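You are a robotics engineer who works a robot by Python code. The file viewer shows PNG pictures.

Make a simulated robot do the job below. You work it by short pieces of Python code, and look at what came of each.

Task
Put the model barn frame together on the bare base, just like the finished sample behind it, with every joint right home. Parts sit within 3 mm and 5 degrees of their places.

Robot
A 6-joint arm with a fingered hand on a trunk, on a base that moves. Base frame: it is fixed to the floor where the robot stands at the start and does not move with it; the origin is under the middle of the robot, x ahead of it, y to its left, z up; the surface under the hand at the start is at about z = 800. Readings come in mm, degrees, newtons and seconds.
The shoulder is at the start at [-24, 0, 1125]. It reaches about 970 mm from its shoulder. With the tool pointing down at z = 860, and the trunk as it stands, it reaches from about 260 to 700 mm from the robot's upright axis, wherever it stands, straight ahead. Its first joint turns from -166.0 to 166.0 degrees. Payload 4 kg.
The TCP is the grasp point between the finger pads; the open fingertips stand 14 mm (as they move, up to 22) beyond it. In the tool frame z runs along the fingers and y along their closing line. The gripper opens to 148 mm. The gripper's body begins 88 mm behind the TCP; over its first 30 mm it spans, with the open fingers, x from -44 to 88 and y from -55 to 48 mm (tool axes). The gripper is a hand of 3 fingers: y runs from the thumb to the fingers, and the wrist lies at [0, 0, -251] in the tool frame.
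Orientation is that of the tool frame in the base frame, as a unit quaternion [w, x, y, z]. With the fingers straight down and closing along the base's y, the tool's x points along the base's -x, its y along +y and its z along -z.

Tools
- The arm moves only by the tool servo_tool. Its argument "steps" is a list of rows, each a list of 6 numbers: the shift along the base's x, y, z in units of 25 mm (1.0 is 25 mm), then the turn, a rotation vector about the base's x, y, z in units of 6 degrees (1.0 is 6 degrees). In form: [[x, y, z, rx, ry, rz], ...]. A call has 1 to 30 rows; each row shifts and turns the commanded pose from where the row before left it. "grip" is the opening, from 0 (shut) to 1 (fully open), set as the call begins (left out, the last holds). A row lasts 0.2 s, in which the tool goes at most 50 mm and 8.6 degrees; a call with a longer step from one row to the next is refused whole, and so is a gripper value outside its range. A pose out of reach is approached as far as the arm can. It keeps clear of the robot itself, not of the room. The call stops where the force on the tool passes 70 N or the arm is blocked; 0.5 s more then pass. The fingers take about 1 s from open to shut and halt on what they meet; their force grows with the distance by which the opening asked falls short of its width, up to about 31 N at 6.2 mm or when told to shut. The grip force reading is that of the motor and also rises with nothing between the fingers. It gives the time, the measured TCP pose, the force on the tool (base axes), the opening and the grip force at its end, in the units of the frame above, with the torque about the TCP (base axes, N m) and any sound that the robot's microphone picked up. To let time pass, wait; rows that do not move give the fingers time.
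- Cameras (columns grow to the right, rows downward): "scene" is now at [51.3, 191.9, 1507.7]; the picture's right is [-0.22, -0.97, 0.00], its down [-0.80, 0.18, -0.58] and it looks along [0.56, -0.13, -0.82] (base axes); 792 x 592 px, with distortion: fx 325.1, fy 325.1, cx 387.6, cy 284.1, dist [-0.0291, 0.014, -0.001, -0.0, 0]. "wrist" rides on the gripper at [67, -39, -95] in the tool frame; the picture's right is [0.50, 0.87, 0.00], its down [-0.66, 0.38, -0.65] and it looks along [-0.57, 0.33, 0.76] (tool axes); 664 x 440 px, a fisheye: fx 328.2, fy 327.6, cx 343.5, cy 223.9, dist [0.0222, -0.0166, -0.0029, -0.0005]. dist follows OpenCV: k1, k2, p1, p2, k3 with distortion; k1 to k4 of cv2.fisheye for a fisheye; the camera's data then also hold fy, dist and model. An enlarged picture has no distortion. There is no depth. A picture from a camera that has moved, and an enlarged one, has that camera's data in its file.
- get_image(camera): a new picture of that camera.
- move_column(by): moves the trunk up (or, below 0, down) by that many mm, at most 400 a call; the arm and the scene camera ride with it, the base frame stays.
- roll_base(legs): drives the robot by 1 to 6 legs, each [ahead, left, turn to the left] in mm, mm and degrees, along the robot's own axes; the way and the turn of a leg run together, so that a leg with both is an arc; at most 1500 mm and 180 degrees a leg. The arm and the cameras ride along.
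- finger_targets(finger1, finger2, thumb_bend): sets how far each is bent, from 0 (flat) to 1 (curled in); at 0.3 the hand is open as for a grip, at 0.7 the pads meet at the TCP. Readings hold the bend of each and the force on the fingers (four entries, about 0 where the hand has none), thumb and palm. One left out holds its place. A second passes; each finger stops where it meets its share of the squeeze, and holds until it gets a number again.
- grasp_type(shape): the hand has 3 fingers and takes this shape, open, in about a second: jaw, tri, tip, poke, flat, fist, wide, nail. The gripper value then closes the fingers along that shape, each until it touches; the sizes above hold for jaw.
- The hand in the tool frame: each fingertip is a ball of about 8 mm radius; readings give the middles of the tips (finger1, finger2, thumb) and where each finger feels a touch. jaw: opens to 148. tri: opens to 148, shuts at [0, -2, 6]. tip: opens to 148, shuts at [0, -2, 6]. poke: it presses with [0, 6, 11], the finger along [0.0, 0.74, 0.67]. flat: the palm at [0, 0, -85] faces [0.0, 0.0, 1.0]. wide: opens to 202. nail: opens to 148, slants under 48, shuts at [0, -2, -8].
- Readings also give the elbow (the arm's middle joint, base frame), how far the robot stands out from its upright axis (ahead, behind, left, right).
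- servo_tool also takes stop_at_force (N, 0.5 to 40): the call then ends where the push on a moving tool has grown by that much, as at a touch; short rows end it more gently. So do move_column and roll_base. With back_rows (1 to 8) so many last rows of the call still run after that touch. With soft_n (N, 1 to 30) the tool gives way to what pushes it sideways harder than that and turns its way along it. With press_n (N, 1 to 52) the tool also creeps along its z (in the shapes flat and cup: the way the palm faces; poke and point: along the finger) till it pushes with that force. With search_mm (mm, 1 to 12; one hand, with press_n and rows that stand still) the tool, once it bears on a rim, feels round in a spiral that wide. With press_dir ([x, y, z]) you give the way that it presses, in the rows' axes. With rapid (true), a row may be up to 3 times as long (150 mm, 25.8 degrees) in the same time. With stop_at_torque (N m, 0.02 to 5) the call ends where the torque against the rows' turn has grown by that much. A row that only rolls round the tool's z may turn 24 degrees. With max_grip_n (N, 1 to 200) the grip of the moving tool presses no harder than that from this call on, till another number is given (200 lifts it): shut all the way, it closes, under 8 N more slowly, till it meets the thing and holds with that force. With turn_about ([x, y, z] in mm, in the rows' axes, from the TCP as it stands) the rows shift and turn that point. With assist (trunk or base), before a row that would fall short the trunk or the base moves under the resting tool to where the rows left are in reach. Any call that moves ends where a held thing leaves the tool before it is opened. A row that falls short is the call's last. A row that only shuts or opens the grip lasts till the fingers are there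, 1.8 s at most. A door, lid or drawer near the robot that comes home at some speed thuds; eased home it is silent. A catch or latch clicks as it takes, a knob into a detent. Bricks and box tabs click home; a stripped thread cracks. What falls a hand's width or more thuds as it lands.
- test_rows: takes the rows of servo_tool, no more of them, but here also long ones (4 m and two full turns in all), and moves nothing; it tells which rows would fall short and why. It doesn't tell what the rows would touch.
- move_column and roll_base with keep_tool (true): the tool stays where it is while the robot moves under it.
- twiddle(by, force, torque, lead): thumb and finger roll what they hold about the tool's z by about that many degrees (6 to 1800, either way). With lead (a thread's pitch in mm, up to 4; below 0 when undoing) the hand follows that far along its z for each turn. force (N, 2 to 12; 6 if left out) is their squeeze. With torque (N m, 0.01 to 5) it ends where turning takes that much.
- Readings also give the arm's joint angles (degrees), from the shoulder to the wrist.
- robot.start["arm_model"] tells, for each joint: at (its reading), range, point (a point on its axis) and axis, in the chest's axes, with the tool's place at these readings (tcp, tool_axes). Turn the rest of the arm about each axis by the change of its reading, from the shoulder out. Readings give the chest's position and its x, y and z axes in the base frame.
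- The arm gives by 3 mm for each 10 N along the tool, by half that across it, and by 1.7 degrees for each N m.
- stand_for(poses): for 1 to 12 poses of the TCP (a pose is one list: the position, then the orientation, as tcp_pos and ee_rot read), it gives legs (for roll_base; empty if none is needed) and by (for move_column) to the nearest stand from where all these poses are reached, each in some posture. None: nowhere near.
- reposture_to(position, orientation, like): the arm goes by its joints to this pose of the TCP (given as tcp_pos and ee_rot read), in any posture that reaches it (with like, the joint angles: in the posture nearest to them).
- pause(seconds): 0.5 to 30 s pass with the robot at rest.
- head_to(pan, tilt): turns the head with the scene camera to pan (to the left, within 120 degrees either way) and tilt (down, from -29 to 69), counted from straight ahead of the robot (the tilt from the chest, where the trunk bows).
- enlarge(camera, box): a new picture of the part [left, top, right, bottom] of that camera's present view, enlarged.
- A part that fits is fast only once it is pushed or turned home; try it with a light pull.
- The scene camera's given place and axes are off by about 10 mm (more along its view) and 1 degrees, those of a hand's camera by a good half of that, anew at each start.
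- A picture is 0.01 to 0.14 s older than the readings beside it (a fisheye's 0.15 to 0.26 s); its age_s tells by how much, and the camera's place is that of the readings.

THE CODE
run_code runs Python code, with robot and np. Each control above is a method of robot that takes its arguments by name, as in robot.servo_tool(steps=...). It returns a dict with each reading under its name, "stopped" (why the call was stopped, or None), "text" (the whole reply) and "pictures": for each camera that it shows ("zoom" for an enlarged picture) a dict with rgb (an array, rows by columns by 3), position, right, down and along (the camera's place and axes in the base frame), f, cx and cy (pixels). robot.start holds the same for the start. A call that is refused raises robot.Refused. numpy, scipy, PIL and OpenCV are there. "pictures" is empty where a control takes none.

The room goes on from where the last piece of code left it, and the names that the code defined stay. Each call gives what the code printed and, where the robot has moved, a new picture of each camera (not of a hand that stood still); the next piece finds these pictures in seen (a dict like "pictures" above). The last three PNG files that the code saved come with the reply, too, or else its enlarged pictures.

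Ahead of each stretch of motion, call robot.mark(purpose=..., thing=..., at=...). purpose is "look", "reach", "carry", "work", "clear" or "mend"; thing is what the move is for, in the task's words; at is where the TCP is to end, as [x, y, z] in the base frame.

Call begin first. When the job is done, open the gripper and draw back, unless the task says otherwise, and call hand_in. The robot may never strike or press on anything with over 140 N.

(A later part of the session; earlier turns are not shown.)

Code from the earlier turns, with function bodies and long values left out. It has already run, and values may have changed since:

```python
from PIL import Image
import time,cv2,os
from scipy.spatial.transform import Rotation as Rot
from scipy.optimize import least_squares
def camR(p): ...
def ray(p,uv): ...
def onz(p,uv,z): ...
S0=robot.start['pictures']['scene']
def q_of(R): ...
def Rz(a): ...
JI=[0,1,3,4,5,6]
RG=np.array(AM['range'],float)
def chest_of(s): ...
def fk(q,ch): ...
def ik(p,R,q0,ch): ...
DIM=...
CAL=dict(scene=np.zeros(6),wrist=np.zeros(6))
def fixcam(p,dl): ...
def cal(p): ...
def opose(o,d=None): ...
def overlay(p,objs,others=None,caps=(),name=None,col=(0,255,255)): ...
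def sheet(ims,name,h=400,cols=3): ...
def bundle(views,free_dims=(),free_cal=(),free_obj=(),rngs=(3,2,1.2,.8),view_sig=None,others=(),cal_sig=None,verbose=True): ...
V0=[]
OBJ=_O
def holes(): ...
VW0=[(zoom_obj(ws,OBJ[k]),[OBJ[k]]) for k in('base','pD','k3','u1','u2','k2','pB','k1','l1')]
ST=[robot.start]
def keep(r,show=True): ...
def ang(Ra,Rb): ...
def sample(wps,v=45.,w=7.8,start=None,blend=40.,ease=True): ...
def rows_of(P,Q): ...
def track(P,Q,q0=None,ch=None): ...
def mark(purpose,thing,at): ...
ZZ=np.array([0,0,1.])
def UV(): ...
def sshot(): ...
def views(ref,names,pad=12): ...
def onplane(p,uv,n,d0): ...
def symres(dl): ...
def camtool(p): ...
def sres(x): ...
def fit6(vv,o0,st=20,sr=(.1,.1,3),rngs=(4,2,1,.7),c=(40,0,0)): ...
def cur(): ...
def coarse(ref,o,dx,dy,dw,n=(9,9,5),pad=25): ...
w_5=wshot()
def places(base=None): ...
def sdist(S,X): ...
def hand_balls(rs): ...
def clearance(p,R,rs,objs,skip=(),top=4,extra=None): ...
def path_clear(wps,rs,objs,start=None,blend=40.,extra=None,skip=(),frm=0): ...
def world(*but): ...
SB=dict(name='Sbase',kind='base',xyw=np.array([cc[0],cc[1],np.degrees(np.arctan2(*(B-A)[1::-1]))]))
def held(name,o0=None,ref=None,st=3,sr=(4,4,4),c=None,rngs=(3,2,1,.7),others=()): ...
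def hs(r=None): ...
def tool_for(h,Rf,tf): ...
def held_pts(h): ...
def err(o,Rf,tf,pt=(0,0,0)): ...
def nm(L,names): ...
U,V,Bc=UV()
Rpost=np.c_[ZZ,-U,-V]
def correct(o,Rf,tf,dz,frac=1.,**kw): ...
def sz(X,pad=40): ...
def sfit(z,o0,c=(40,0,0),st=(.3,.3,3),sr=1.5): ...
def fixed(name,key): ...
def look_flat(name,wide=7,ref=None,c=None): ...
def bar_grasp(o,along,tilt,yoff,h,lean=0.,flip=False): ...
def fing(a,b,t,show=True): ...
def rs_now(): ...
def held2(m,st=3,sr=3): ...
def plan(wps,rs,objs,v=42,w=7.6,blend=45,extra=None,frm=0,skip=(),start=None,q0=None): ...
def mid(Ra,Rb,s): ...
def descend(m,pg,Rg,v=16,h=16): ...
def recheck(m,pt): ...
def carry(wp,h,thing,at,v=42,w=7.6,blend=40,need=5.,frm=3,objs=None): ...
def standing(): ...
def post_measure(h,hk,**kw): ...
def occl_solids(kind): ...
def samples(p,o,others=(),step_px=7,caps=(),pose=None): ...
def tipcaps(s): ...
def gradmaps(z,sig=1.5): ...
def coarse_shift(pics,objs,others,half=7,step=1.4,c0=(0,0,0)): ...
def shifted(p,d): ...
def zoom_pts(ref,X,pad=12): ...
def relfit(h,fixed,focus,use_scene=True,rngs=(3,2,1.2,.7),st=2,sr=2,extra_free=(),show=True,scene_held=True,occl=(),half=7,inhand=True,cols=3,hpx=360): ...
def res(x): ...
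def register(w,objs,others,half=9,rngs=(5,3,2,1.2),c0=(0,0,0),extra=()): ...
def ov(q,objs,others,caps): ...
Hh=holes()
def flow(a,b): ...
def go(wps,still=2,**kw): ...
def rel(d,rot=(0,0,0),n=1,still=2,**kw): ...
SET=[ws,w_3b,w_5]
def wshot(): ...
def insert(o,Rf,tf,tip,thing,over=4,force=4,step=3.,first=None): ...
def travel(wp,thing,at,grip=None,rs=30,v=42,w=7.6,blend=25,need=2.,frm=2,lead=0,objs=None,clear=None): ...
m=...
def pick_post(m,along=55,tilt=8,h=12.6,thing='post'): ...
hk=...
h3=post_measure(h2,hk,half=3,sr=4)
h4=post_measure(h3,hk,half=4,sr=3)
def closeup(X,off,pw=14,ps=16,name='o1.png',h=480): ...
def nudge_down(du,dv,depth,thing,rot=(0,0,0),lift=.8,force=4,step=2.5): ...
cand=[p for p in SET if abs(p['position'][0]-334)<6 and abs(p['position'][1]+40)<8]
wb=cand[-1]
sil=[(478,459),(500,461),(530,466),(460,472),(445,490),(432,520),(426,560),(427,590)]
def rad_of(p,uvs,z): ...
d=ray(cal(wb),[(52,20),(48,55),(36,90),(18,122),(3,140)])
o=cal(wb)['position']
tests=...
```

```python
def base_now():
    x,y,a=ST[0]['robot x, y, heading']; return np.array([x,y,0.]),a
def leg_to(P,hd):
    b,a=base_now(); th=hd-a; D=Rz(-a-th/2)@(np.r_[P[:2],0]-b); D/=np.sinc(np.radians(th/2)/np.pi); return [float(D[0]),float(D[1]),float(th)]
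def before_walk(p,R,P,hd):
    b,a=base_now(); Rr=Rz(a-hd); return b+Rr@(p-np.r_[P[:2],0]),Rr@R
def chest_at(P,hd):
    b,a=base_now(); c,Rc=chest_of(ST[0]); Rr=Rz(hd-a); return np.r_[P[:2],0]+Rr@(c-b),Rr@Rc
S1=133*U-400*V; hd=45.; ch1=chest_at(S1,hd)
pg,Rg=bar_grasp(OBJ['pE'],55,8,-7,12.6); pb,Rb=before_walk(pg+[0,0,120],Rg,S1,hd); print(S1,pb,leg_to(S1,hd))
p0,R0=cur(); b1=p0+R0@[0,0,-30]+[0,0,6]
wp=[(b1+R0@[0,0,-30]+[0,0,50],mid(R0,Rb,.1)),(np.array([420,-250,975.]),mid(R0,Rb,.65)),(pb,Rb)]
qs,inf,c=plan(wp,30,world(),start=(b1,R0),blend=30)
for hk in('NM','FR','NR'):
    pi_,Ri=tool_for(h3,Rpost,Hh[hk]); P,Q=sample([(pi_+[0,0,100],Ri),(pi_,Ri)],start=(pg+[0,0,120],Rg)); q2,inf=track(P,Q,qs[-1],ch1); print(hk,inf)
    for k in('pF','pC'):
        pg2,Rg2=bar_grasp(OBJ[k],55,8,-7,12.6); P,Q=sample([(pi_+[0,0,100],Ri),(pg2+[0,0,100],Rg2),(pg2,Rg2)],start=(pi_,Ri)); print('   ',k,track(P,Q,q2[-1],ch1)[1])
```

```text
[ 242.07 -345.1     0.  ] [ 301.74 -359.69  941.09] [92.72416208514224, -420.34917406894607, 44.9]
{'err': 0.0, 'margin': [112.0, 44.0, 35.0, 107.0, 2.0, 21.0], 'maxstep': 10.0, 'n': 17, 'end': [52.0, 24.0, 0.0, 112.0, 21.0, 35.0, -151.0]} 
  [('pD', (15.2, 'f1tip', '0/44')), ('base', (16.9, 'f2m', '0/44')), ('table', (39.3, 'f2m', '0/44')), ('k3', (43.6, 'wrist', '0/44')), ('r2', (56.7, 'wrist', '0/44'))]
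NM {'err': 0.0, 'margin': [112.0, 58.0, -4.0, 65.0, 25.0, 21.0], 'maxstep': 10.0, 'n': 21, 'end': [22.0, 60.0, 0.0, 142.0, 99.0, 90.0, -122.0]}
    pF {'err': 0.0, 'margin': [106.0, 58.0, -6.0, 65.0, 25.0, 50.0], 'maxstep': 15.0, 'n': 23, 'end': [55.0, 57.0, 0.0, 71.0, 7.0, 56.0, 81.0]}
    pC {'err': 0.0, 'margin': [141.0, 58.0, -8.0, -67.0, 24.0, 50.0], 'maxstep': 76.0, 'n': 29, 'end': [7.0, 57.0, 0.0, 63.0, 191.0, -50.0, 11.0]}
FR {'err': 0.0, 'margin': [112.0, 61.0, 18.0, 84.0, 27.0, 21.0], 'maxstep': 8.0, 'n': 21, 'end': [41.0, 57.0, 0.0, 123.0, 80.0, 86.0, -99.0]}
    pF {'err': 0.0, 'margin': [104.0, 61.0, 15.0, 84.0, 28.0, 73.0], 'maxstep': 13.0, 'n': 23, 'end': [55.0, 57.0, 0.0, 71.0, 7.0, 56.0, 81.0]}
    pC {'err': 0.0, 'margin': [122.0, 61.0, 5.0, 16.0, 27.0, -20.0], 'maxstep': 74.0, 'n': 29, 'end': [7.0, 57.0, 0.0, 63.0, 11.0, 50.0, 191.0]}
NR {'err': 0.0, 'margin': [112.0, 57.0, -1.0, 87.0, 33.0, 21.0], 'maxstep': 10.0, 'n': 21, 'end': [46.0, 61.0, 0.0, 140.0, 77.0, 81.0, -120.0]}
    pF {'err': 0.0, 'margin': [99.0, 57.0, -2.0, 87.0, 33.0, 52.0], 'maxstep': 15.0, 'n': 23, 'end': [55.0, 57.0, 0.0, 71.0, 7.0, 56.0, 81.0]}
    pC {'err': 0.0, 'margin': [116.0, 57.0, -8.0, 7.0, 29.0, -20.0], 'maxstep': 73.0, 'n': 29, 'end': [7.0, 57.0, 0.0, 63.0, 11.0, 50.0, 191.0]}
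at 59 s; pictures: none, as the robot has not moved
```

```python
srcq=r'''
def ik_all(p,R,ch,qref=None):
    c,Rc=ch; w=(p-R[:,2]*251-c)@Rc; az=-np.degrees(np.arctan2(w[1],w[0]-30)); out=[]
    for j5,j6 in((0,60),(80,80),(-80,80),(150,-60),(-150,-60),(80,-80),(-80,-80)):
        for j7 in(-120,0,120):
            q,e=ik(p,R,[az,45,0,90,j5,j6,j7],ch); q=(q+180)%360-180
            if e<1 and q[3]>0 and abs(q[0]-az)<40 and not any(np.abs(q-o).max()<2 for o in out): out.append(q)
    if qref is not None: out.sort(key=lambda q:np.abs(q-qref).sum())
    return [(q,float(np.minimum(q-RG[:,0],RG[:,1]-q)[JI].min())) for q in out]
def jmid(qa,qb,s,ch=None): return fk(np.array(qa)+(np.array(qb)-np.array(qa))*s,ch or chest_of(ST[0]))[1]
def qgoal(p,R,ch=None,qref=None):
    L=[x for x in ik_all(p,R,ch or chest_of(ST[0]),np.array(ST[0]['joint angles']) if qref is None else qref) if x[1]>0]
    return L[0][0] if L else None
def walk(P,hd,purpose,thing,at):
    mark(purpose,thing,at); r=keep(robot.roll_base(legs=[leg_to(P,hd)]),False); b,a=base_now()
    print('stand (u,v)',(b@np.c_[U,V]).round(0),'heading',a,'stopped',r['stopped'],'t',r['time_s']); return r
'''
open('libq.py','w').write(srcq); exec(srcq)
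S1=100*U-400*V; ch1=chest_at(S1,hd)
pb,Rb=before_walk(pg+[0,0,120],Rg,S1,hd)
wp=[(b1+R0@[0,0,-30]+[0,0,50],mid(R0,Rb,.1)),(np.array([430,-250,975.]),mid(R0,Rb,.65)),(pb,Rb)]
mark('clear','post',b1)
r=keep(robot.servo_tool(steps=[[0.]*6]*2+rows_of(*sample([(b1,R0)],v=14,ease=False)),grip=.42),False); print(r['finger forces'],r['grip_width'])
if travel(wp,'post',pg,grip=.3,blend=30,frm=0):
    walk(S1,hd,'reach','post',pg); print(cur()[0],pg)
```

```text
[0.0, 0.1, 0.0, 0.1, 0.0, 0.0] 61.9
{'err': 0.0, 'margin': [114.0, 44.0, 41.0, 107.0, 2.0, 24.0], 'maxstep': 9.0, 'n': 17, 'end': [50.0, 27.0, 0.0, 106.0, 19.0, 37.0, -148.0]} 
  [('pD', (15.4, 'f1tip', '0/44')), ('base', (16.2, 'f2m', '0/44')), ('table', (38.7, 'f2m', '0/44')), ('k3', (42.9, 'wrist', '0/44')), ('r2', (55.8, 'wrist', '0/44'))]
F [-0.3, 0.1, 0.1] left [-1.6  1.3 -0.1] None q [49.9, 27.3, 0.0, 106.0, 18.3, 37.2, -147.3]
stand (u,v) [ 102. -403.] heading 45.7 stopped None t 69.6
[ 713.25 -381.17  942.15] [ 707.65 -386.96  821.09]
at 70 s; pictures: scene, wrist
```

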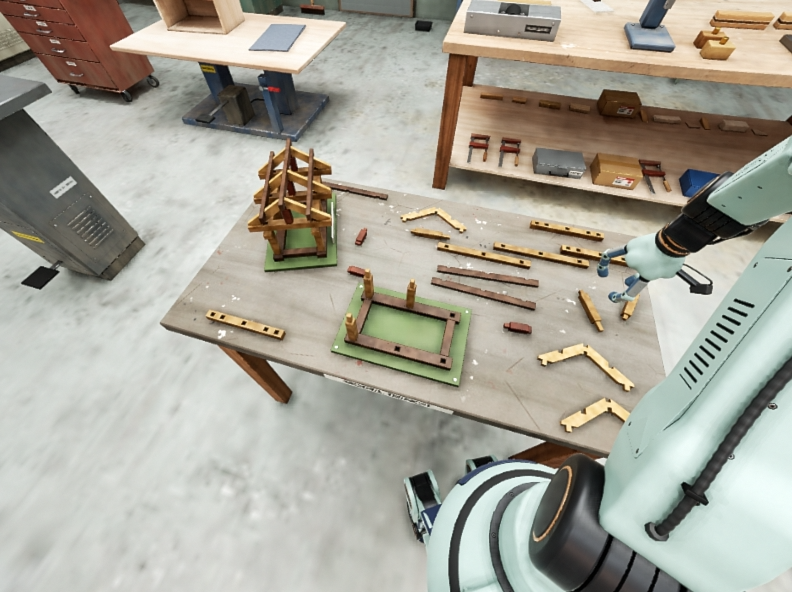

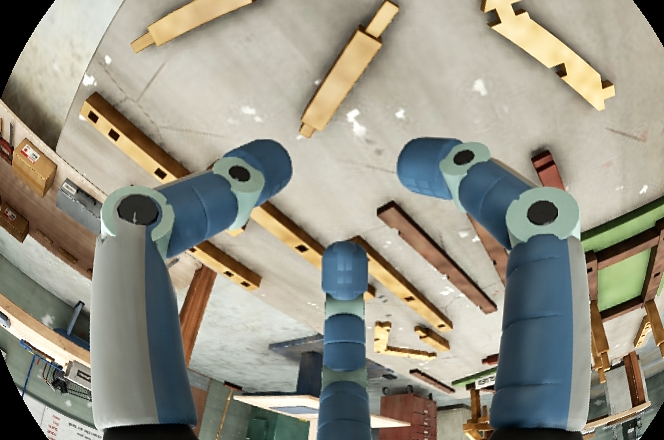

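```python
s_n=sshot(); nmz=['base','tA','k1','k3','pC','l1','l2','tB','r1','r2','u1','u2','u3']
VSn=views(s_n,nmz,pad=22); VSn=[v for v in VSn if v[0] is not None]
sh={v[1][0]['name']:coarse_shift([v[0]],v[1],[],10,2.0) for v in VSn[:1]}
o2=dict(OBJ['base']); coarse(VSn[0][0],o2,14,14,1.5,(15,15,5)); bundle([(VSn[0][0],[o2])],free_obj=[o2],rngs=(3,2,1)); print(o2['xyw']-OBJ['base']['xyw'])
for v in VSn[1:]:
    o3=dict(v[1][0]); o3['xyw']=o3['xyw']+(o2['xyw']-OBJ['base']['xyw'])*[1,1,0]; coarse(v[0],o3,8,8,1,(11,11,3)); bundle([(v[0],[o3])],free_obj=[o3],rngs=(3,1.5),verbose=False); print(o3['name'],(o3['xyw']-v[1][0]['xyw']).round(1),end='; '); v[1][0]['new']=o3['xyw']
OBJ['base']['new']=o2['xyw']
sheet([overlay(v[0],[dict(v[1][0],xyw=v[1][0]['new'])]) for v in VSn[-3:]],'o1.png',h=330)
```

```text
fit: [('s75', 'base', 871, 0.14)]
[ 3.81 -1.76 -0.04]
tA [ 4.3 -2.  -0. ]; k1 [ 3.9 -1.8  0.1]; k3 [ 3.4 -1.4 -0. ]; pC [ 5.  -2.3 -0.1]; l1 [ 4.6 -2.3 -0.1]; l2 [ 4.3 -2.1 -0.2]; tB [ 3.9 -1.6 -0.1]; r1 [ 4.6 -2.1 -0.1]; r2 [ 5.8 -3.2 -0.1]; u1 [-1.3 -3.8 -0.1]; u2 [-1.4 -4.1 -0.1]; u3 [ 0.9  0.4 -0.3];
at 70 s; pictures: o1.png
```

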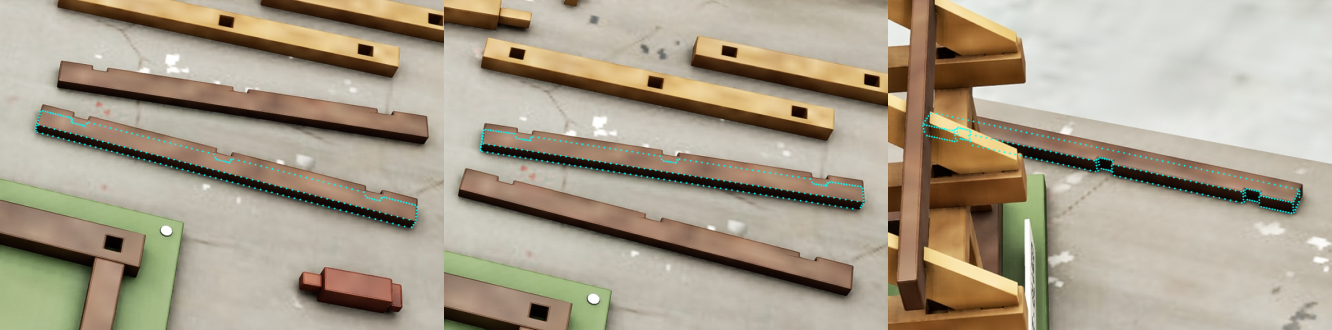

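```python
def regview(vs,others=(),rngs=(4,2.5,1.3,.8),d=np.zeros(3)):
    vv=[(shifted(p,d),o) for p,o in vs]; r=bundle(vv,rngs=rngs,view_sig=(8,1.5),others=others,verbose=False); vid=vs[0][0]['vid']; q=fixcam(cal(vv[0][0]),r['VD'][vid]); e=np.concatenate(r['rr'])
    pc=cal(vs[0][0]); print(vid,len(e),round(float(np.median(np.abs(e))),2),'dpos',(q['position']-pc['position']).round(1),'drot',np.degrees(Rot.from_matrix(camR(q).T@camR(pc)).as_rotvec()).round(2),'sd',r['sd'][:3].round(1)); return (vs[0][0],q),r
SO=[regview([v for v in VSn if v[1][0]['kind']!='purlin'],d=np.array([-4.3,2,0]))[0],regview(nm(V0,['base','tA','k1','k3','pC','l1','l2','tB','r1','pE','pF']))[0]]
wn=wshot(); WO=[]
WO.append(regview(nm(VW0,['base','k3','k2','k1','l1']),d=np.array([-3,0,1.5]))[0])
vsw=views(wn,['pE','pF','tC','r2','l1','l2'],pad=22); d=-coarse_shift([wn],[OBJ[k] for k in('pE','pF','tC','r2','l1','l2')],[],9,1.5); WO.append(regview(vsw,d=d)[0])
for p_,ks,d0 in[(w_5,['tA','base','k2'],[0,-4.7,1.5]),(wb,['base','tA','pA'],[-2.7,-.9,-1.4]),(m['w'],['base','k3','r2','r3','pE'],[-4.5,-5,1.7]),(h3['w'],['base','pA','pB','tA'],[0,0,0])]:
    p_=dict(p_); 
    if 'sh' in p_: d0=p_['sh']+np.array(d0); p_=shifted(p_,-p_['sh'])
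    WO.append(regview([(p_,[OBJ[k] for k in ks])],others=[OBJ['base']],d=np.array(d0,float),rngs=(3,2,1.2))[0])
def handeye(OBS,SOBS):
    c0=np.array([400,0,DIM['zt']])
    def res(x):
        r=[]; Rw=Rz(x[3])
        for L,dl,sp,sr in((OBS,x[5:11],1.2,.2),(SOBS,x[11:17],.8,.08)):
            for raw,fit in L:
                a=fixcam(raw,dl); pos=(fit['position']-c0)@Rw.T*(1+x[4]/100)+c0+x[:3]; r+=[(a['position']-pos)/sp,np.degrees(Rot.from_matrix(camR(a).T@camR(fit)@Rw.T).as_rotvec())/sr]
        return np.concatenate(r+[(x[5:11]-[.4,-2.75,.9,0,-.31,-.05])/np.array([.3,1.,1.,.5,.15,.1]),x[11:17]/np.array([7,7,10,.8,.8,.8])])
    s=least_squares(res,np.zeros(17)); print('x',s.x,'\nres',s.fun[:-12].reshape(-1,6).round(1).tolist()); return s.x
x=handeye(WO,SO)
```

```text
75 2768 0.19 dpos [-2.5  2.5  1.9] drot [-0.09  0.14  0.03] sd [0.3 0.3 0.1]
1 3073 0.15 dpos [ 1.8 -0.7  0.9] drot [0.01 0.1  0.02] sd [0.2 0.3 0.1]
11 1390 0.13 dpos [-0.8 -1.1  2.8] drot [-0.02  0.19  0.09] sd [0.4 0.3 0.2]
76 827 0.14 dpos [-3.   0.7  1.1] drot [-0.07  0.22  0.05] sd [0.2 0.2 0.1]
22 178 0.11 dpos [-0.2 -4.8  1.2] drot [-0.13 -0.05  0.16] sd [0.5 0.5 0.6]
57 233 0.2 dpos [-2.2 -1.3 -1.6] drot [ 0.1  -0.11 -0.1 ] sd [0.7 0.6 0.3]
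60 323 0.19 dpos [-3.8 -5.6  1.9] drot [ 0.08  0.12 -0.09] sd [0.2 0.2 0.1]
66 494 0.14 dpos [-3.2 -3.8 -0.2] drot [ 0.07  0.07 -0.04] sd [0.3 0.3 0.3]
x [ 3.17  2.9  -1.71  0.06  0.19  0.36 -1.14  2.22 -0.59 -0.41 -0.06 -5.61 -5.89 -7.7  -0.5  -0.3   0.3 ] 
res [[-0.4, -0.2, -1.5, 0.1, -0.5, -0.2], [-0.3, -0.9, 0.4, 0.1, -0.8, -0.0], [-0.3, 0.1, 0.6, 1.0, 0.5, -0.6], [0.2, -1.0, 1.0, 0.1, 0.2, 0.2], [-0.3, 0.7, -0.1, -0.1, -0.9, 0.7], [0.7, 0.9, -0.2, 0.2, -0.8, -0.1], [0.6, -0.2, -0.7, 0.1, -0.4, -0.1], [-0.3, 0.5, 0.6, 0.2, 0.3, 0.1]]
at 70 s; pictures: 414_zoom.png, 415_zoom.png, 416_zoom.png
```

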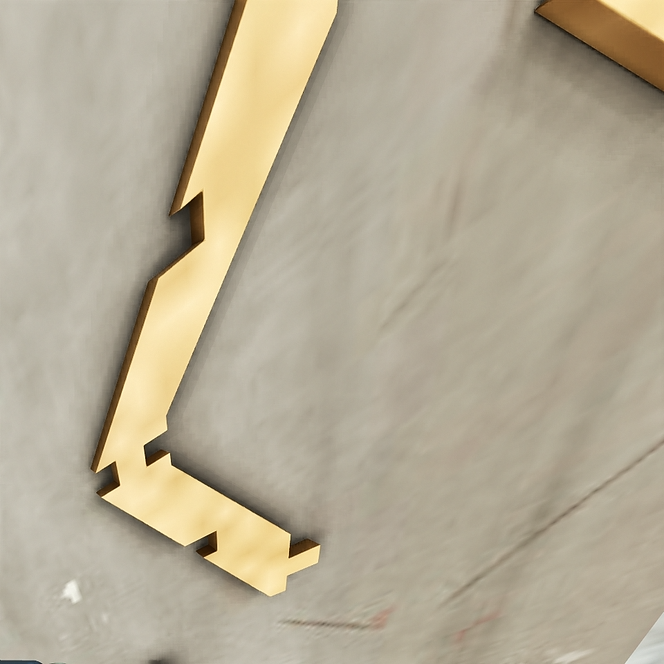

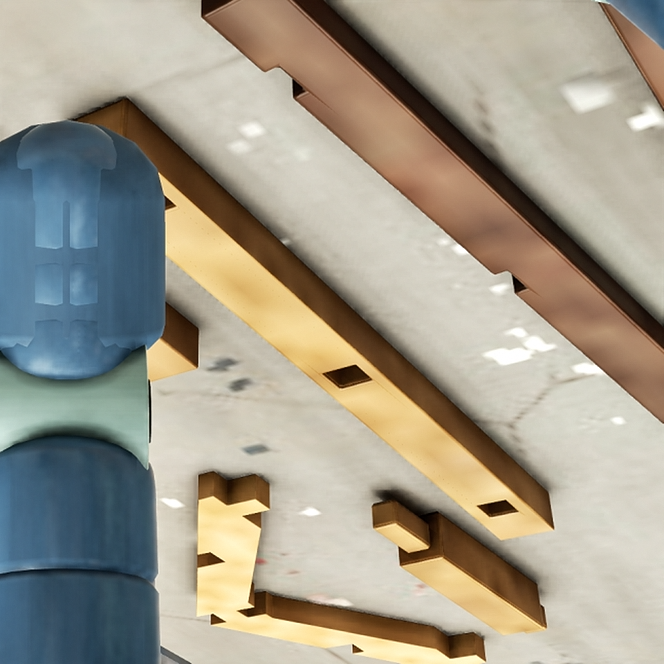

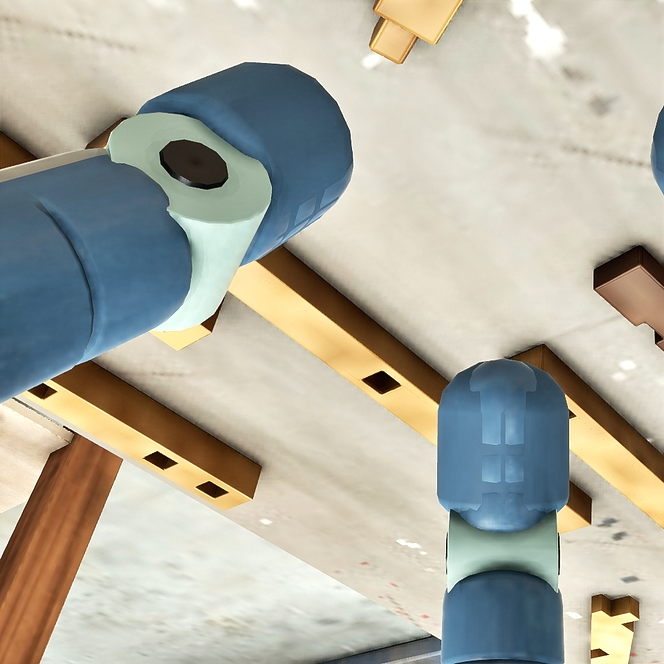

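```python
def tiny(): Image.fromarray(np.zeros((8,8,3),np.uint8)).save('o1.png')
c0=np.array([400,0,DIM['zt']]); s_=1+x[4]/100
for o in list(OBJ.values())+[SB]:
    o.pop('new',None)
    if 'xyw' in o:
        p=Rz(x[3])@(np.r_[o['xyw'][:2],c0[2]]-c0)*s_+c0+x[:3]; o['xyw']=np.r_[p[:2],o['xyw'][2]+x[3]]
for k in DIM:
    if k!='zt': DIM[k]*=s_
DIM['zt']+=x[2]; CAL['wrist']=x[5:11].copy(); CAL['wrist'][1:3]=[-2.2,1.5]; CAL['scene']=x[11:17].copy()
DIM['uw']=19.3; DIM['ut']=9.3
for k in('u1','u2'): R,t=opose(OBJ[k]); OBJ[k]['xyw'][:2]+=R[:2,1]*2.9
R,t=opose(OBJ['u3']); OBJ['u3']['xyw'][:2]+=R[:2,1]*.5
vu=nm(V0,['u1','u2','l1'])+nm(VSn,['u1','u2','l1'])+nm(VW0,['u1','u2','l1'])+views(wn,['u2'])+nm(vsw,['l1'])
bundle(vu,free_obj=[OBJ['u1'],OBJ['u2']],free_dims=['uw','ut','un','ud','uL'],rngs=(3,2,1,.7),view_sig=(1.5,.15),verbose=False); print({k:round(float(DIM[k]),2) for k in('zt','uw','ut','un','ud','uL','pitch')})
for k,key in(('pA','postFL'),('pB','postNL'),('pD','postFM')): fixed(k,key)
SAMPLE=[dict(o,name='S'+k) for k,o in places(SB).items()]+[SB]
v3=nm(VSn,['u3']); bundle(v3,free_obj=[OBJ['u3']],rngs=(3,2,1),others=SAMPLE)
U,V,Bc=UV(); Hh=holes(); Rpost=np.c_[ZZ,-U,-V]; OFF0[0]=np.zeros(3)
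pg,Rg=bar_grasp(OBJ['pE'],55,8,-7,12.6); mark('reach','post',pg)
go([(pg+[0,0,42],Rg)],v=30,show=False); m=look_flat('pE')
sheet([overlay(vu[3][0],vu[3][1]),overlay(v3[0][0],[OBJ['u3']],SAMPLE),m['im']],'o1.png',h=330)
```

```text
{'zt': 800.84, 'uw': 19.47, 'ut': 9.53, 'un': 11.17, 'ud': 3.97, 'uL': 269.72, 'pitch': 105.31}
fit: [('s75', 'u3', 206, 0.04)]
fit: [('w77', 'pE', 137, 0.1)]
pE shift [-0.2 -1.6  0.1] table 800.2
at 71 s; pictures: scene, wrist, o1.png
```

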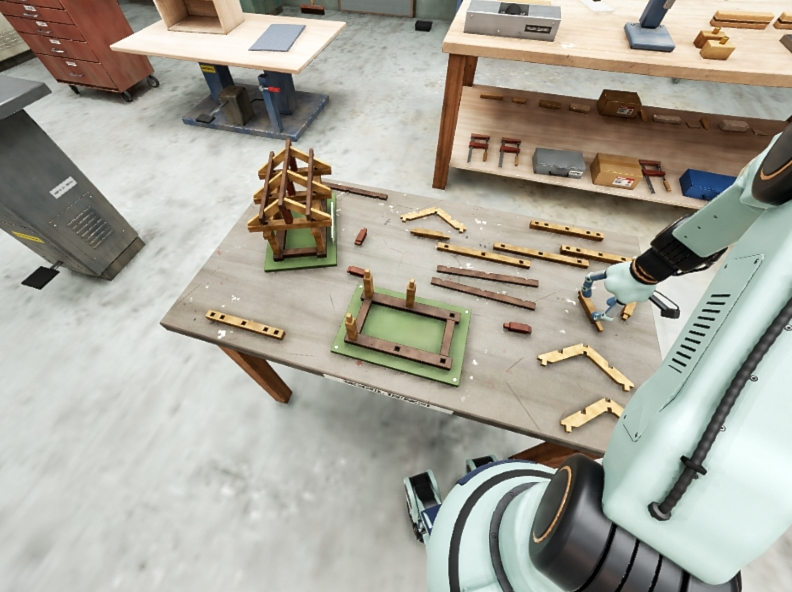

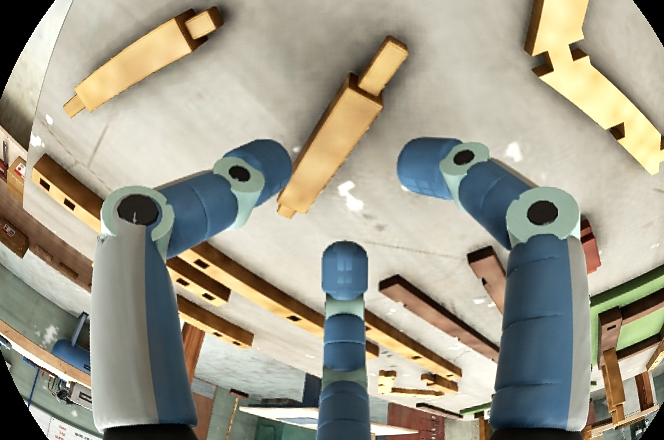

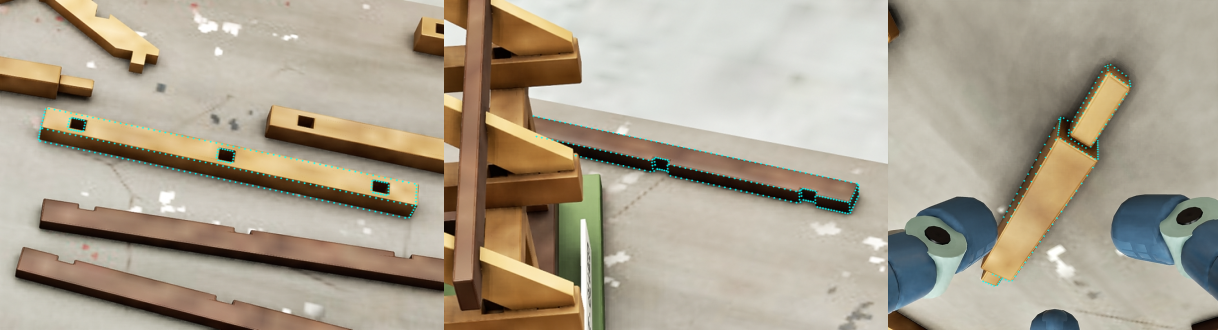

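```python
def post_to(h,hk,via,hov=19):
    pi_,Ri=tool_for(h,Rpost,Hh[hk]-OFF0[0]); p0,R0=cur(); qa=np.array(ST[0]['joint angles']); qb=qgoal(pi_+[0,0,40],Ri)
    wp=[(p0+[0,0,50],R0)]+[(np.array(p,float),jmid(qa,qb,s)) for p,s in via]+[(pi_+[0,0,48]-V*12,Ri),(pi_+[0,0,hov],Ri)]
    if carry(wp,h,'post',pi_):
        o=post_measure(h,hk,half=5,sr=4); sheet([o['ims'][0],o['ims'][1],o['ims'][-1]],'o1.png',h=330); return o
h=pick_post(m,53,6,12.5)
if h: hk='NM'; h2=post_to(h,hk,[((600,-300,935),.4),((440,-130,945),.85)])
```

```text
F [-0.3, 0.4, -0.4] ff [0.0, 0.0, 0.0, 0.1, 0.0, 0.0] None
fit: [('w78', 'pE', 161, 0.07)]
grasp point in tool [ 0.6 -7.3  9.8] tip height 12.8 axis [ 0.99  0.01 -0.11]
F [0.8, -1.5, 2.4] {'bend': [0.61, 0.61, 0.67], 'finger forces': [4.5, 4.8, 0.1, 0.0, 10.1, 0.1], 'fingertips': [[18.5, 14.2, 7.1], [-19.5, 13.5, 7.8], [-0.2, -15.0, 6.5]], 'touch': [[18.0, 8.2, 8.1], [-18.4, 8.3, 8.1], [-0.1, -9.7, 6.9]]}
fit: [('w79', 'pE', 98, 0.2)]
in hand [-51.6  -1.9  15.5] turned 3.1
{'err': 0.0, 'margin': [113.0, 63.0, 9.0, 68.0, 27.0, 20.0], 'maxstep': 10.0, 'n': 21, 'end': [23.0, 55.0, 0.0, 137.0, 96.0, 88.0, -107.0]} 
  [('base', (6.2, 'held', '60/60')), ('table', (33.4, 'held', '60/60')), ('r2', (61.5, 'held', '3/60')), ('k3', (62.2, 'held', '35/60')), ('pF', (64.2, 'thd', '3/60'))]
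F [0.2, 0.5, 0.2] ff [4.7, 4.7, 0.0, 0.0, 9.5, 0.1] left [ 2.8 -1.6 -1.2] None
res [(131, 0.09), (40, 0.08), (55, 0.08), (93, 0.1), (113, 0.1), (624, 0.13), (164, 0.21)] off [ 0.1  0.3 -1.2] in hand [-52.3  -1.3  15.7] moved [-0.7  0.6  0.2] 3.9
to go (u,v,z) [  1.56  -2.02 -18.24] turn (u,v,z) [ 1.61 -1.79 -3.11]
at 79 s; pictures: scene, wrist, o1.png
```

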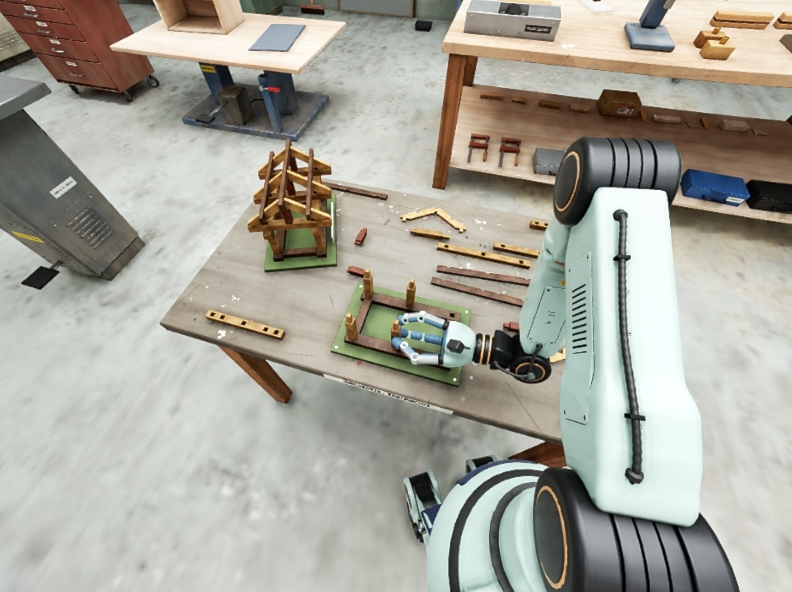

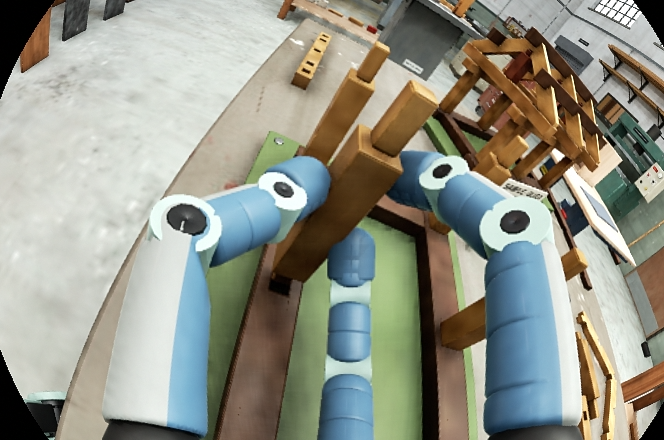

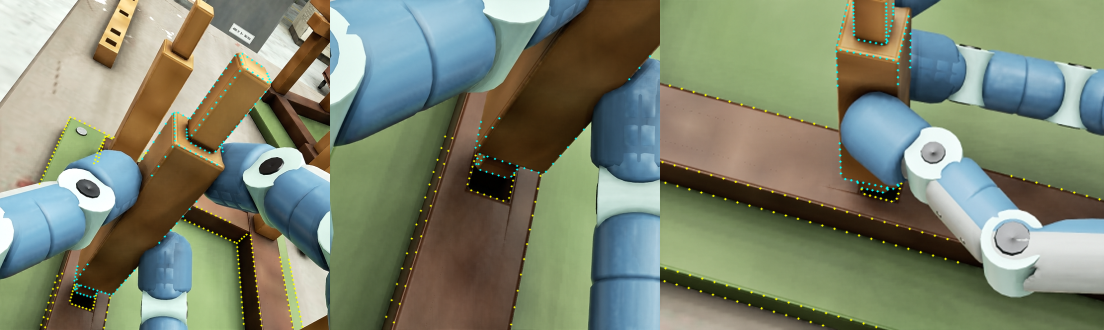

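```python
def held2(m,st=2,sr=2):
    w=wshot(); p,R=camtool(w); o=dict(m); T=np.array(ST[0]['fingertips'],float); tt=m['tt'].copy(); Rt=m['Rt']
    if 'g' in m and m['kind']!='rafter':
        yc=((T[0,1]+T[1,1])/2+T[2,1])/2; tt[1]+=yc-m['g'][1]
    o['R']=R@Rt; o['t']=p+R@tt; h=held(m['name'],o,w,st,(sr,)*3,rngs=(3,2,1.2,.7)); print('in hand',h['tt'].round(1),'turned',round(ang(h['Rt'],m['Rt']),1)); h['im']=overlay(h['pic'],[h],caps=w['caps']); h.pop('off',None); return h
def seat_post(o,hk):
    d=Hh[hk]-12.8*ZZ-(o['t']-12.8*o['R'][:,0])
    if np.linalg.norm(d[:2])>1.6 or ang(o['R'],Rpost)>1.8:
        mark('carry','post',cur()[0]+d); correct(o,Rpost,Hh[hk],12.8+4,show=False); o=post_measure(o,hk,half=3)
    left=insert(o,Rpost,Hh[hk],12.8,'post')
    closeup([[Hh[hk],Hh[hk]+[0,0,10]]],o['off'],h=330); return o,left
h3,left=seat_post(h2,hk)
```

```text
move [ 0.15 -4.13 -1.64] [ 2.05 -1.25 -3.11]
res [(132, 0.11), (37, 0.09), (47, 0.06), (102, 0.08), (112, 0.09), (663, 0.12), (166, 0.21)] off [ 0.6 -0.8 -1.4] in hand [-52.4  -1.2  15.8] moved [-0.1  0.1  0.1] 0.1
to go (u,v,z) [  0.43  -0.19 -16.22] turn (u,v,z) [ 0.12 -0.37 -0.32]
gap 16.2 went down 15.6 side [3.7 0.7] F [-0.3, 0.5, 0.4] stopped in row 8:
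at 82 s; pictures: scene, wrist, o1.png
```

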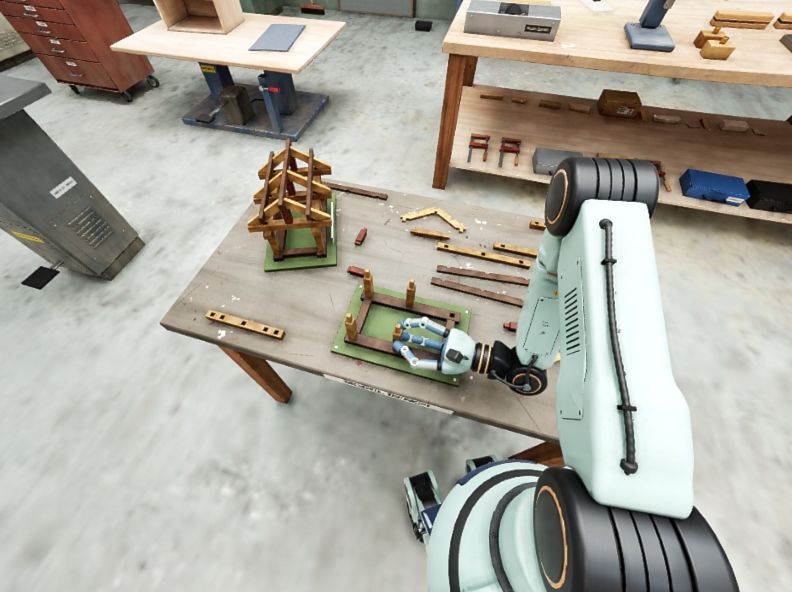

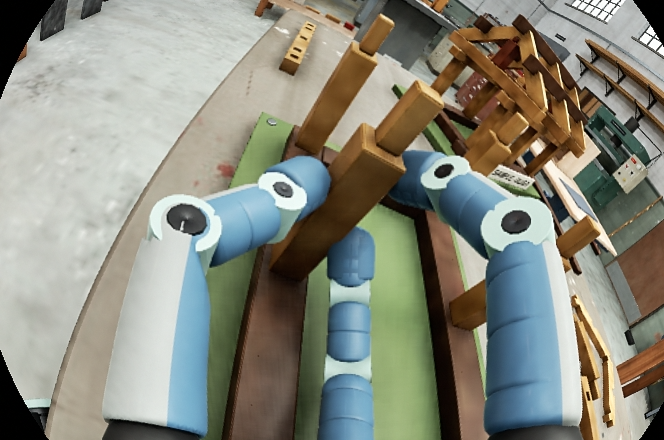

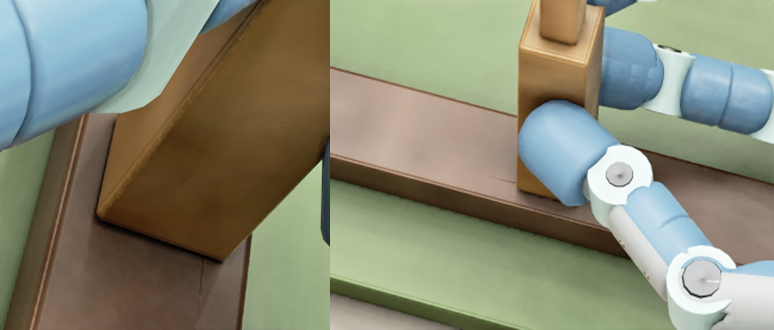

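```python
def leave_to(thing_left,back,via,pg,Rg,thing,hov=42,g0=.42,g1=.3,rs=30,need=2.,up=6,qb=None,objs=None):
    """open, draw back along the fingers, then flow on to a hover over the next grasp"""
    p0,R0=cur(); b1=p0+R0@[0,0,-back]+[0,0,up]; qa=np.array(ST[0]['joint angles']); qb=qgoal(pg+[0,0,hov],Rg) if qb is None else qb
    if qb is None: print('no posture'); return None
    wp=[(np.array(p,float),jmid(qa,qb,s)) for p,s in via]+[(pg+[0,0,hov],Rg)]
    qs,inf,c=plan(wp,rs,objs or world(),start=(b1,R0),blend=35)
    if c[0][1][0]<need or inf['err']>3 or min(inf['margin'])<1 or inf['maxstep']>30: print('NOT MOVED'); return None
    mark('clear',thing_left,b1); r=keep(robot.servo_tool(steps=[[0.]*6]*2+rows_of(*sample([(b1,R0)],v=15,ease=False)),grip=g0),False)
    if r['stopped']: print(r['stopped']); return None
    mark('reach',thing,pg); r=go(wp,grip=g1,v=42,w=7.6,blend=35,show=False); print('F',r['force'],'left',(wp[-1][0]-cur()[0]).round(1),r['stopped'],'q',r['joint angles']); return r
fixed('pE','postNM')
pg,Rg=bar_grasp(OBJ['pF'],53,6,-7,12.5); p0=cur()[0]
if leave_to('post',30,[(p0+U*45-V*75+ZZ*50,.15),(pg+[-90,70,110],.8)],pg,Rg,'post'):
    m=look_flat('pF'); sheet([m['im']],'o1.png',h=250)
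```

```text
{'err': 0.0, 'margin': [107.0, 59.0, 9.0, 71.0, 25.0, 59.0], 'maxstep': 13.0, 'n': 23, 'end': [55.0, 55.0, 0.0, 66.0, 7.0, 60.0, 82.0]} 
  [('base', (12.7, 'f2m', '0/62')), ('pE', (19.1, 'f1tip', '0/62')), ('pF', (28.5, 'f1tip', '62/62')), ('table', (38.5, 'f2m', '0/62')), ('r2', (64.2, 'wrist', '1/62'))]
F [-1.0, 0.0, 0.2] left [ 0.9 -1.   1. ] None q [55.2, 55.0, 0.0, 66.9, 7.0, 59.7, 82.0]
fit: [('w86', 'pF', 135, 0.09)]
pF shift [2.7 2.  0.2] table 800.3
at 89 s; pictures: scene, wrist, o1.png
```

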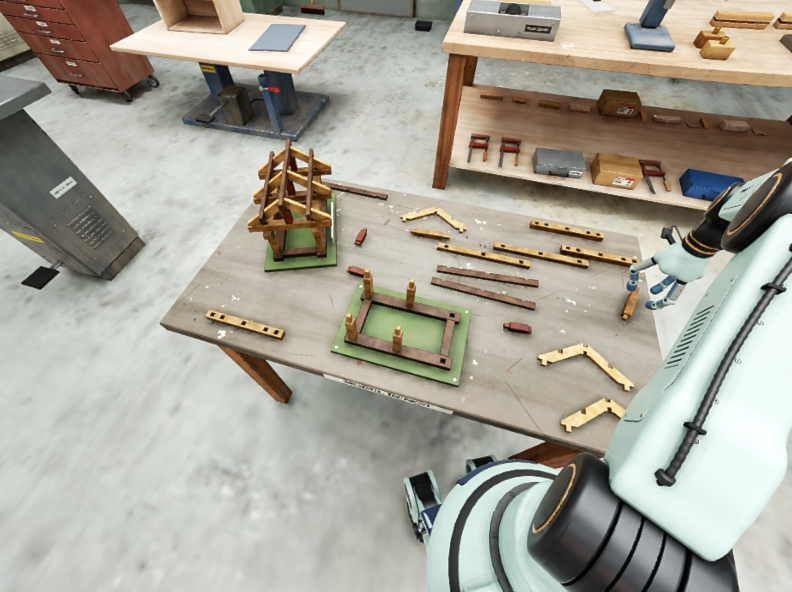

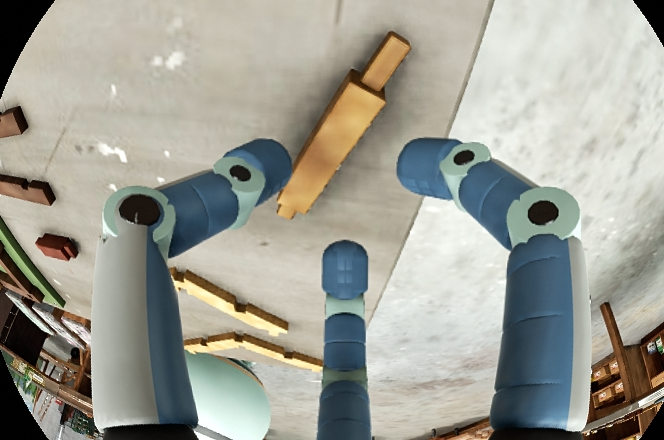

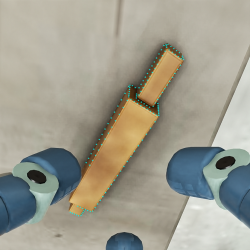

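```python
h=pick_post(m,53,6,12.5)
if h: hk='NR'; h2=post_to(h,hk,[((690,-390,935),.35),((490,-215,945),.85)])
```

```text
F [1.1, -0.7, 0.6] ff [0.6, 0.1, 0.0, 0.0, 0.1, 0.0] None
fit: [('w87', 'pF', 160, 0.06)]
grasp point in tool [-1.2 -7.4  9.4] tip height 12.2 axis [ 0.99 -0.   -0.11]
F [1.1, 0.9, 3.3] {'bend': [0.59, 0.61, 0.67], 'finger forces': [6.4, 4.7, 0.0, 0.0, 8.4, 0.0], 'fingertips': [[23.6, 14.3, 8.0], [-18.2, 14.6, 7.6], [0.6, -13.0, 5.9]], 'touch': [[25.3, 11.0, 11.5], [-17.4, 10.3, 6.2], [0.1, -7.8, 5.4]]}
fit: [('w88', 'pF', 115, 0.07)]
in hand [-53.4  -1.5  15.1] turned 3.3
{'err': 0.0, 'margin': [107.0, 58.0, 3.0, 73.0, 30.0, 58.0], 'maxstep': 56.0, 'n': 25, 'end': [45.0, 57.0, 0.0, 139.0, 79.0, 85.0, -114.0]} 
  [('base', (6.2, 'held', '70/70')), ('table', (33.4, 'held', '70/70')), ('r3', (59.0, 'wrist', '70/70')), ('r2', (73.2, 'held', '47/70')), ('k3', (75.7, 'held', '48/70'))]
Traceback (most recent call last):
  File "code73", line 3, in <module>
    if h: hk='NR'; h2=post_to(h,hk,[((690,-390,935),.35),((490,-215,945),.85)])
                      ~~~~~~~^^^^^^^^^^^^^^^^^^^^^^^^^^^^^^^^^^^^^^^^^^^^^^^^^^
  File "code70", line 5, in post_to
    if carry(wp,h,'post',pi_):
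       ~~~~~^^^^^^^^^^^^^^^^^
  File "code46", line 5, in carry
    mark('carry',thing,at); r=go(wp,v=v,w=w,blend=blend,show=False); print('F',r['force'],'ff',r['finger forces'],'left',(wp[-1][0]-cur()[0]).round(1),r['stopped']); return r
                              ~~^^^^^^^^^^^^^^^^^^^^^^^^^^^^^^^^^^^
  File "code55", line 3, in go
    def go(wps,still=2,**kw): return _go(wps,still=still,**kw)
                                     ~~~^^^^^^^^^^^^^^^^^^^^^^
Exception: path not good: {'err': 0.0, 'margin': [107.0, 58.0, 3.0, 73.0, 30.0, 58.0], 'maxstep': 56.0, 'n': 25, 'end': [45.0, 57.0, 0.0, 139.0, 79.0, 85.0, -114.0]}
at 92 s; pictures: scene, wrist, 469_zoom.png, 472_zoom.png
```

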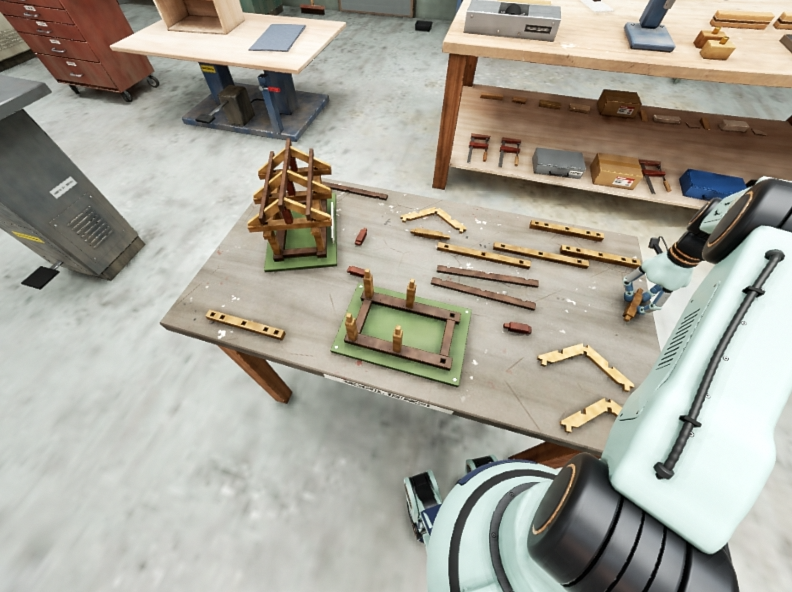

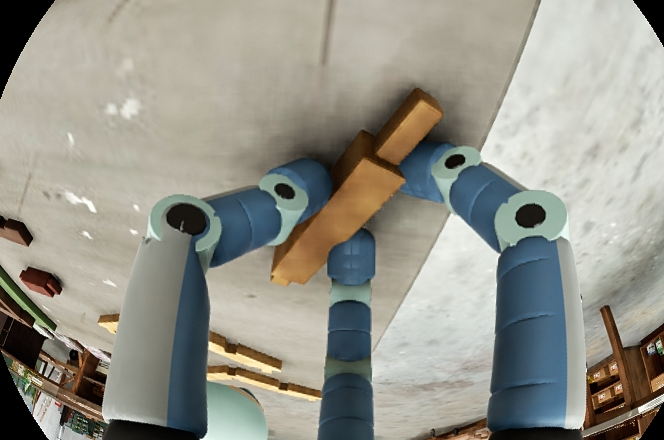

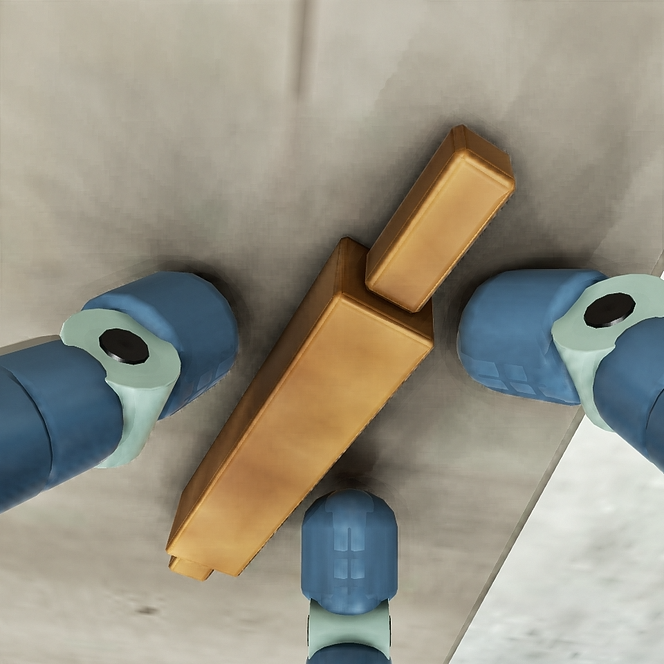

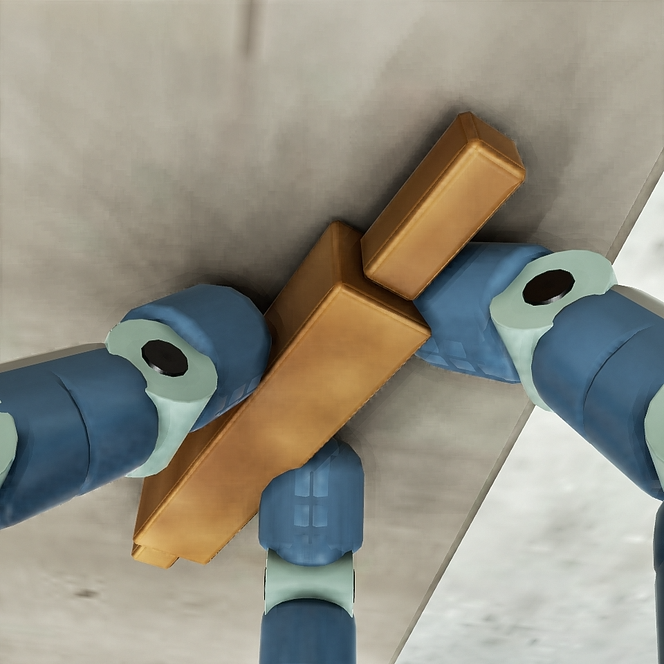

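```python
def jpath(A,B,zmin=0,n=5,qa=None,ch=None,bump=0):
    """waypoints from pose A to pose B along the joints' straight line, kept above zmin"""
    ch=ch or chest_of(ST[0]); qa=ik(A[0],A[1],ST[0]['joint angles'] if qa is None else qa,ch)[0]; qb=qgoal(B[0],B[1],ch,qa); out=[A]
    for s in np.arange(1,n)/n:
        p,R,_=fk(qa+(qb-qa)*s,ch); p[2]=max(p[2],min(zmin,A[0][2]+600*s,B[0][2]+600*(1-s)))+bump*np.sin(np.pi*s); out.append((p,R))
    return out+[B]
def post_to(h,hk,hov=19,zmin=930):
    pi_,Ri=tool_for(h,Rpost,Hh[hk]-OFF0[0]); p0,R0=cur()
    wp=jpath((p0+[0,0,60],R0),(pi_+[0,0,45]-V*12,Ri),zmin)+[(pi_+[0,0,hov],Ri)]
    if carry(wp,h,'post',pi_):
        o=post_measure(h,hk,half=5,sr=4); sheet([o['ims'][0],o['ims'][1],o['ims'][-1]],'o1.png',h=300); return o
tiny(); h2=post_to(h,hk)
```

```text
{'err': 0.0, 'margin': [109.0, 58.0, 7.0, 80.0, 30.0, 58.0], 'maxstep': 28.0, 'n': 26, 'end': [45.0, 57.0, 0.0, 139.0, 79.0, 85.0, -114.0]} 
  [('base', (6.2, 'held', '77/77')), ('table', (33.4, 'held', '77/77')), ('k3', (46.4, 'held', '62/77')), ('r3', (59.0, 'wrist', '77/77')), ('u1', (68.7, 'held', '56/77'))]
F [0.4, 0.1, -0.1] ff [2.9, 4.4, 0.0, 0.1, 7.4, 0.0] left [ 1.3  4.3 -2.7] None
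res [(124, 0.07), (38, 0.05), (82, 0.05), (128, 0.15), (140, 0.11), (796, 0.14), (287, 0.27)] off [-0.4  0.2 -0.4] in hand [-53.9  -3.2  15.1] moved [-0.5 -1.7 -0.1] 3.5
to go (u,v,z) [  4.94   3.71 -20.74] turn (u,v,z) [ 0.2  -2.69 -2.1 ]
at 98 s; pictures: scene, wrist, o1.png
```

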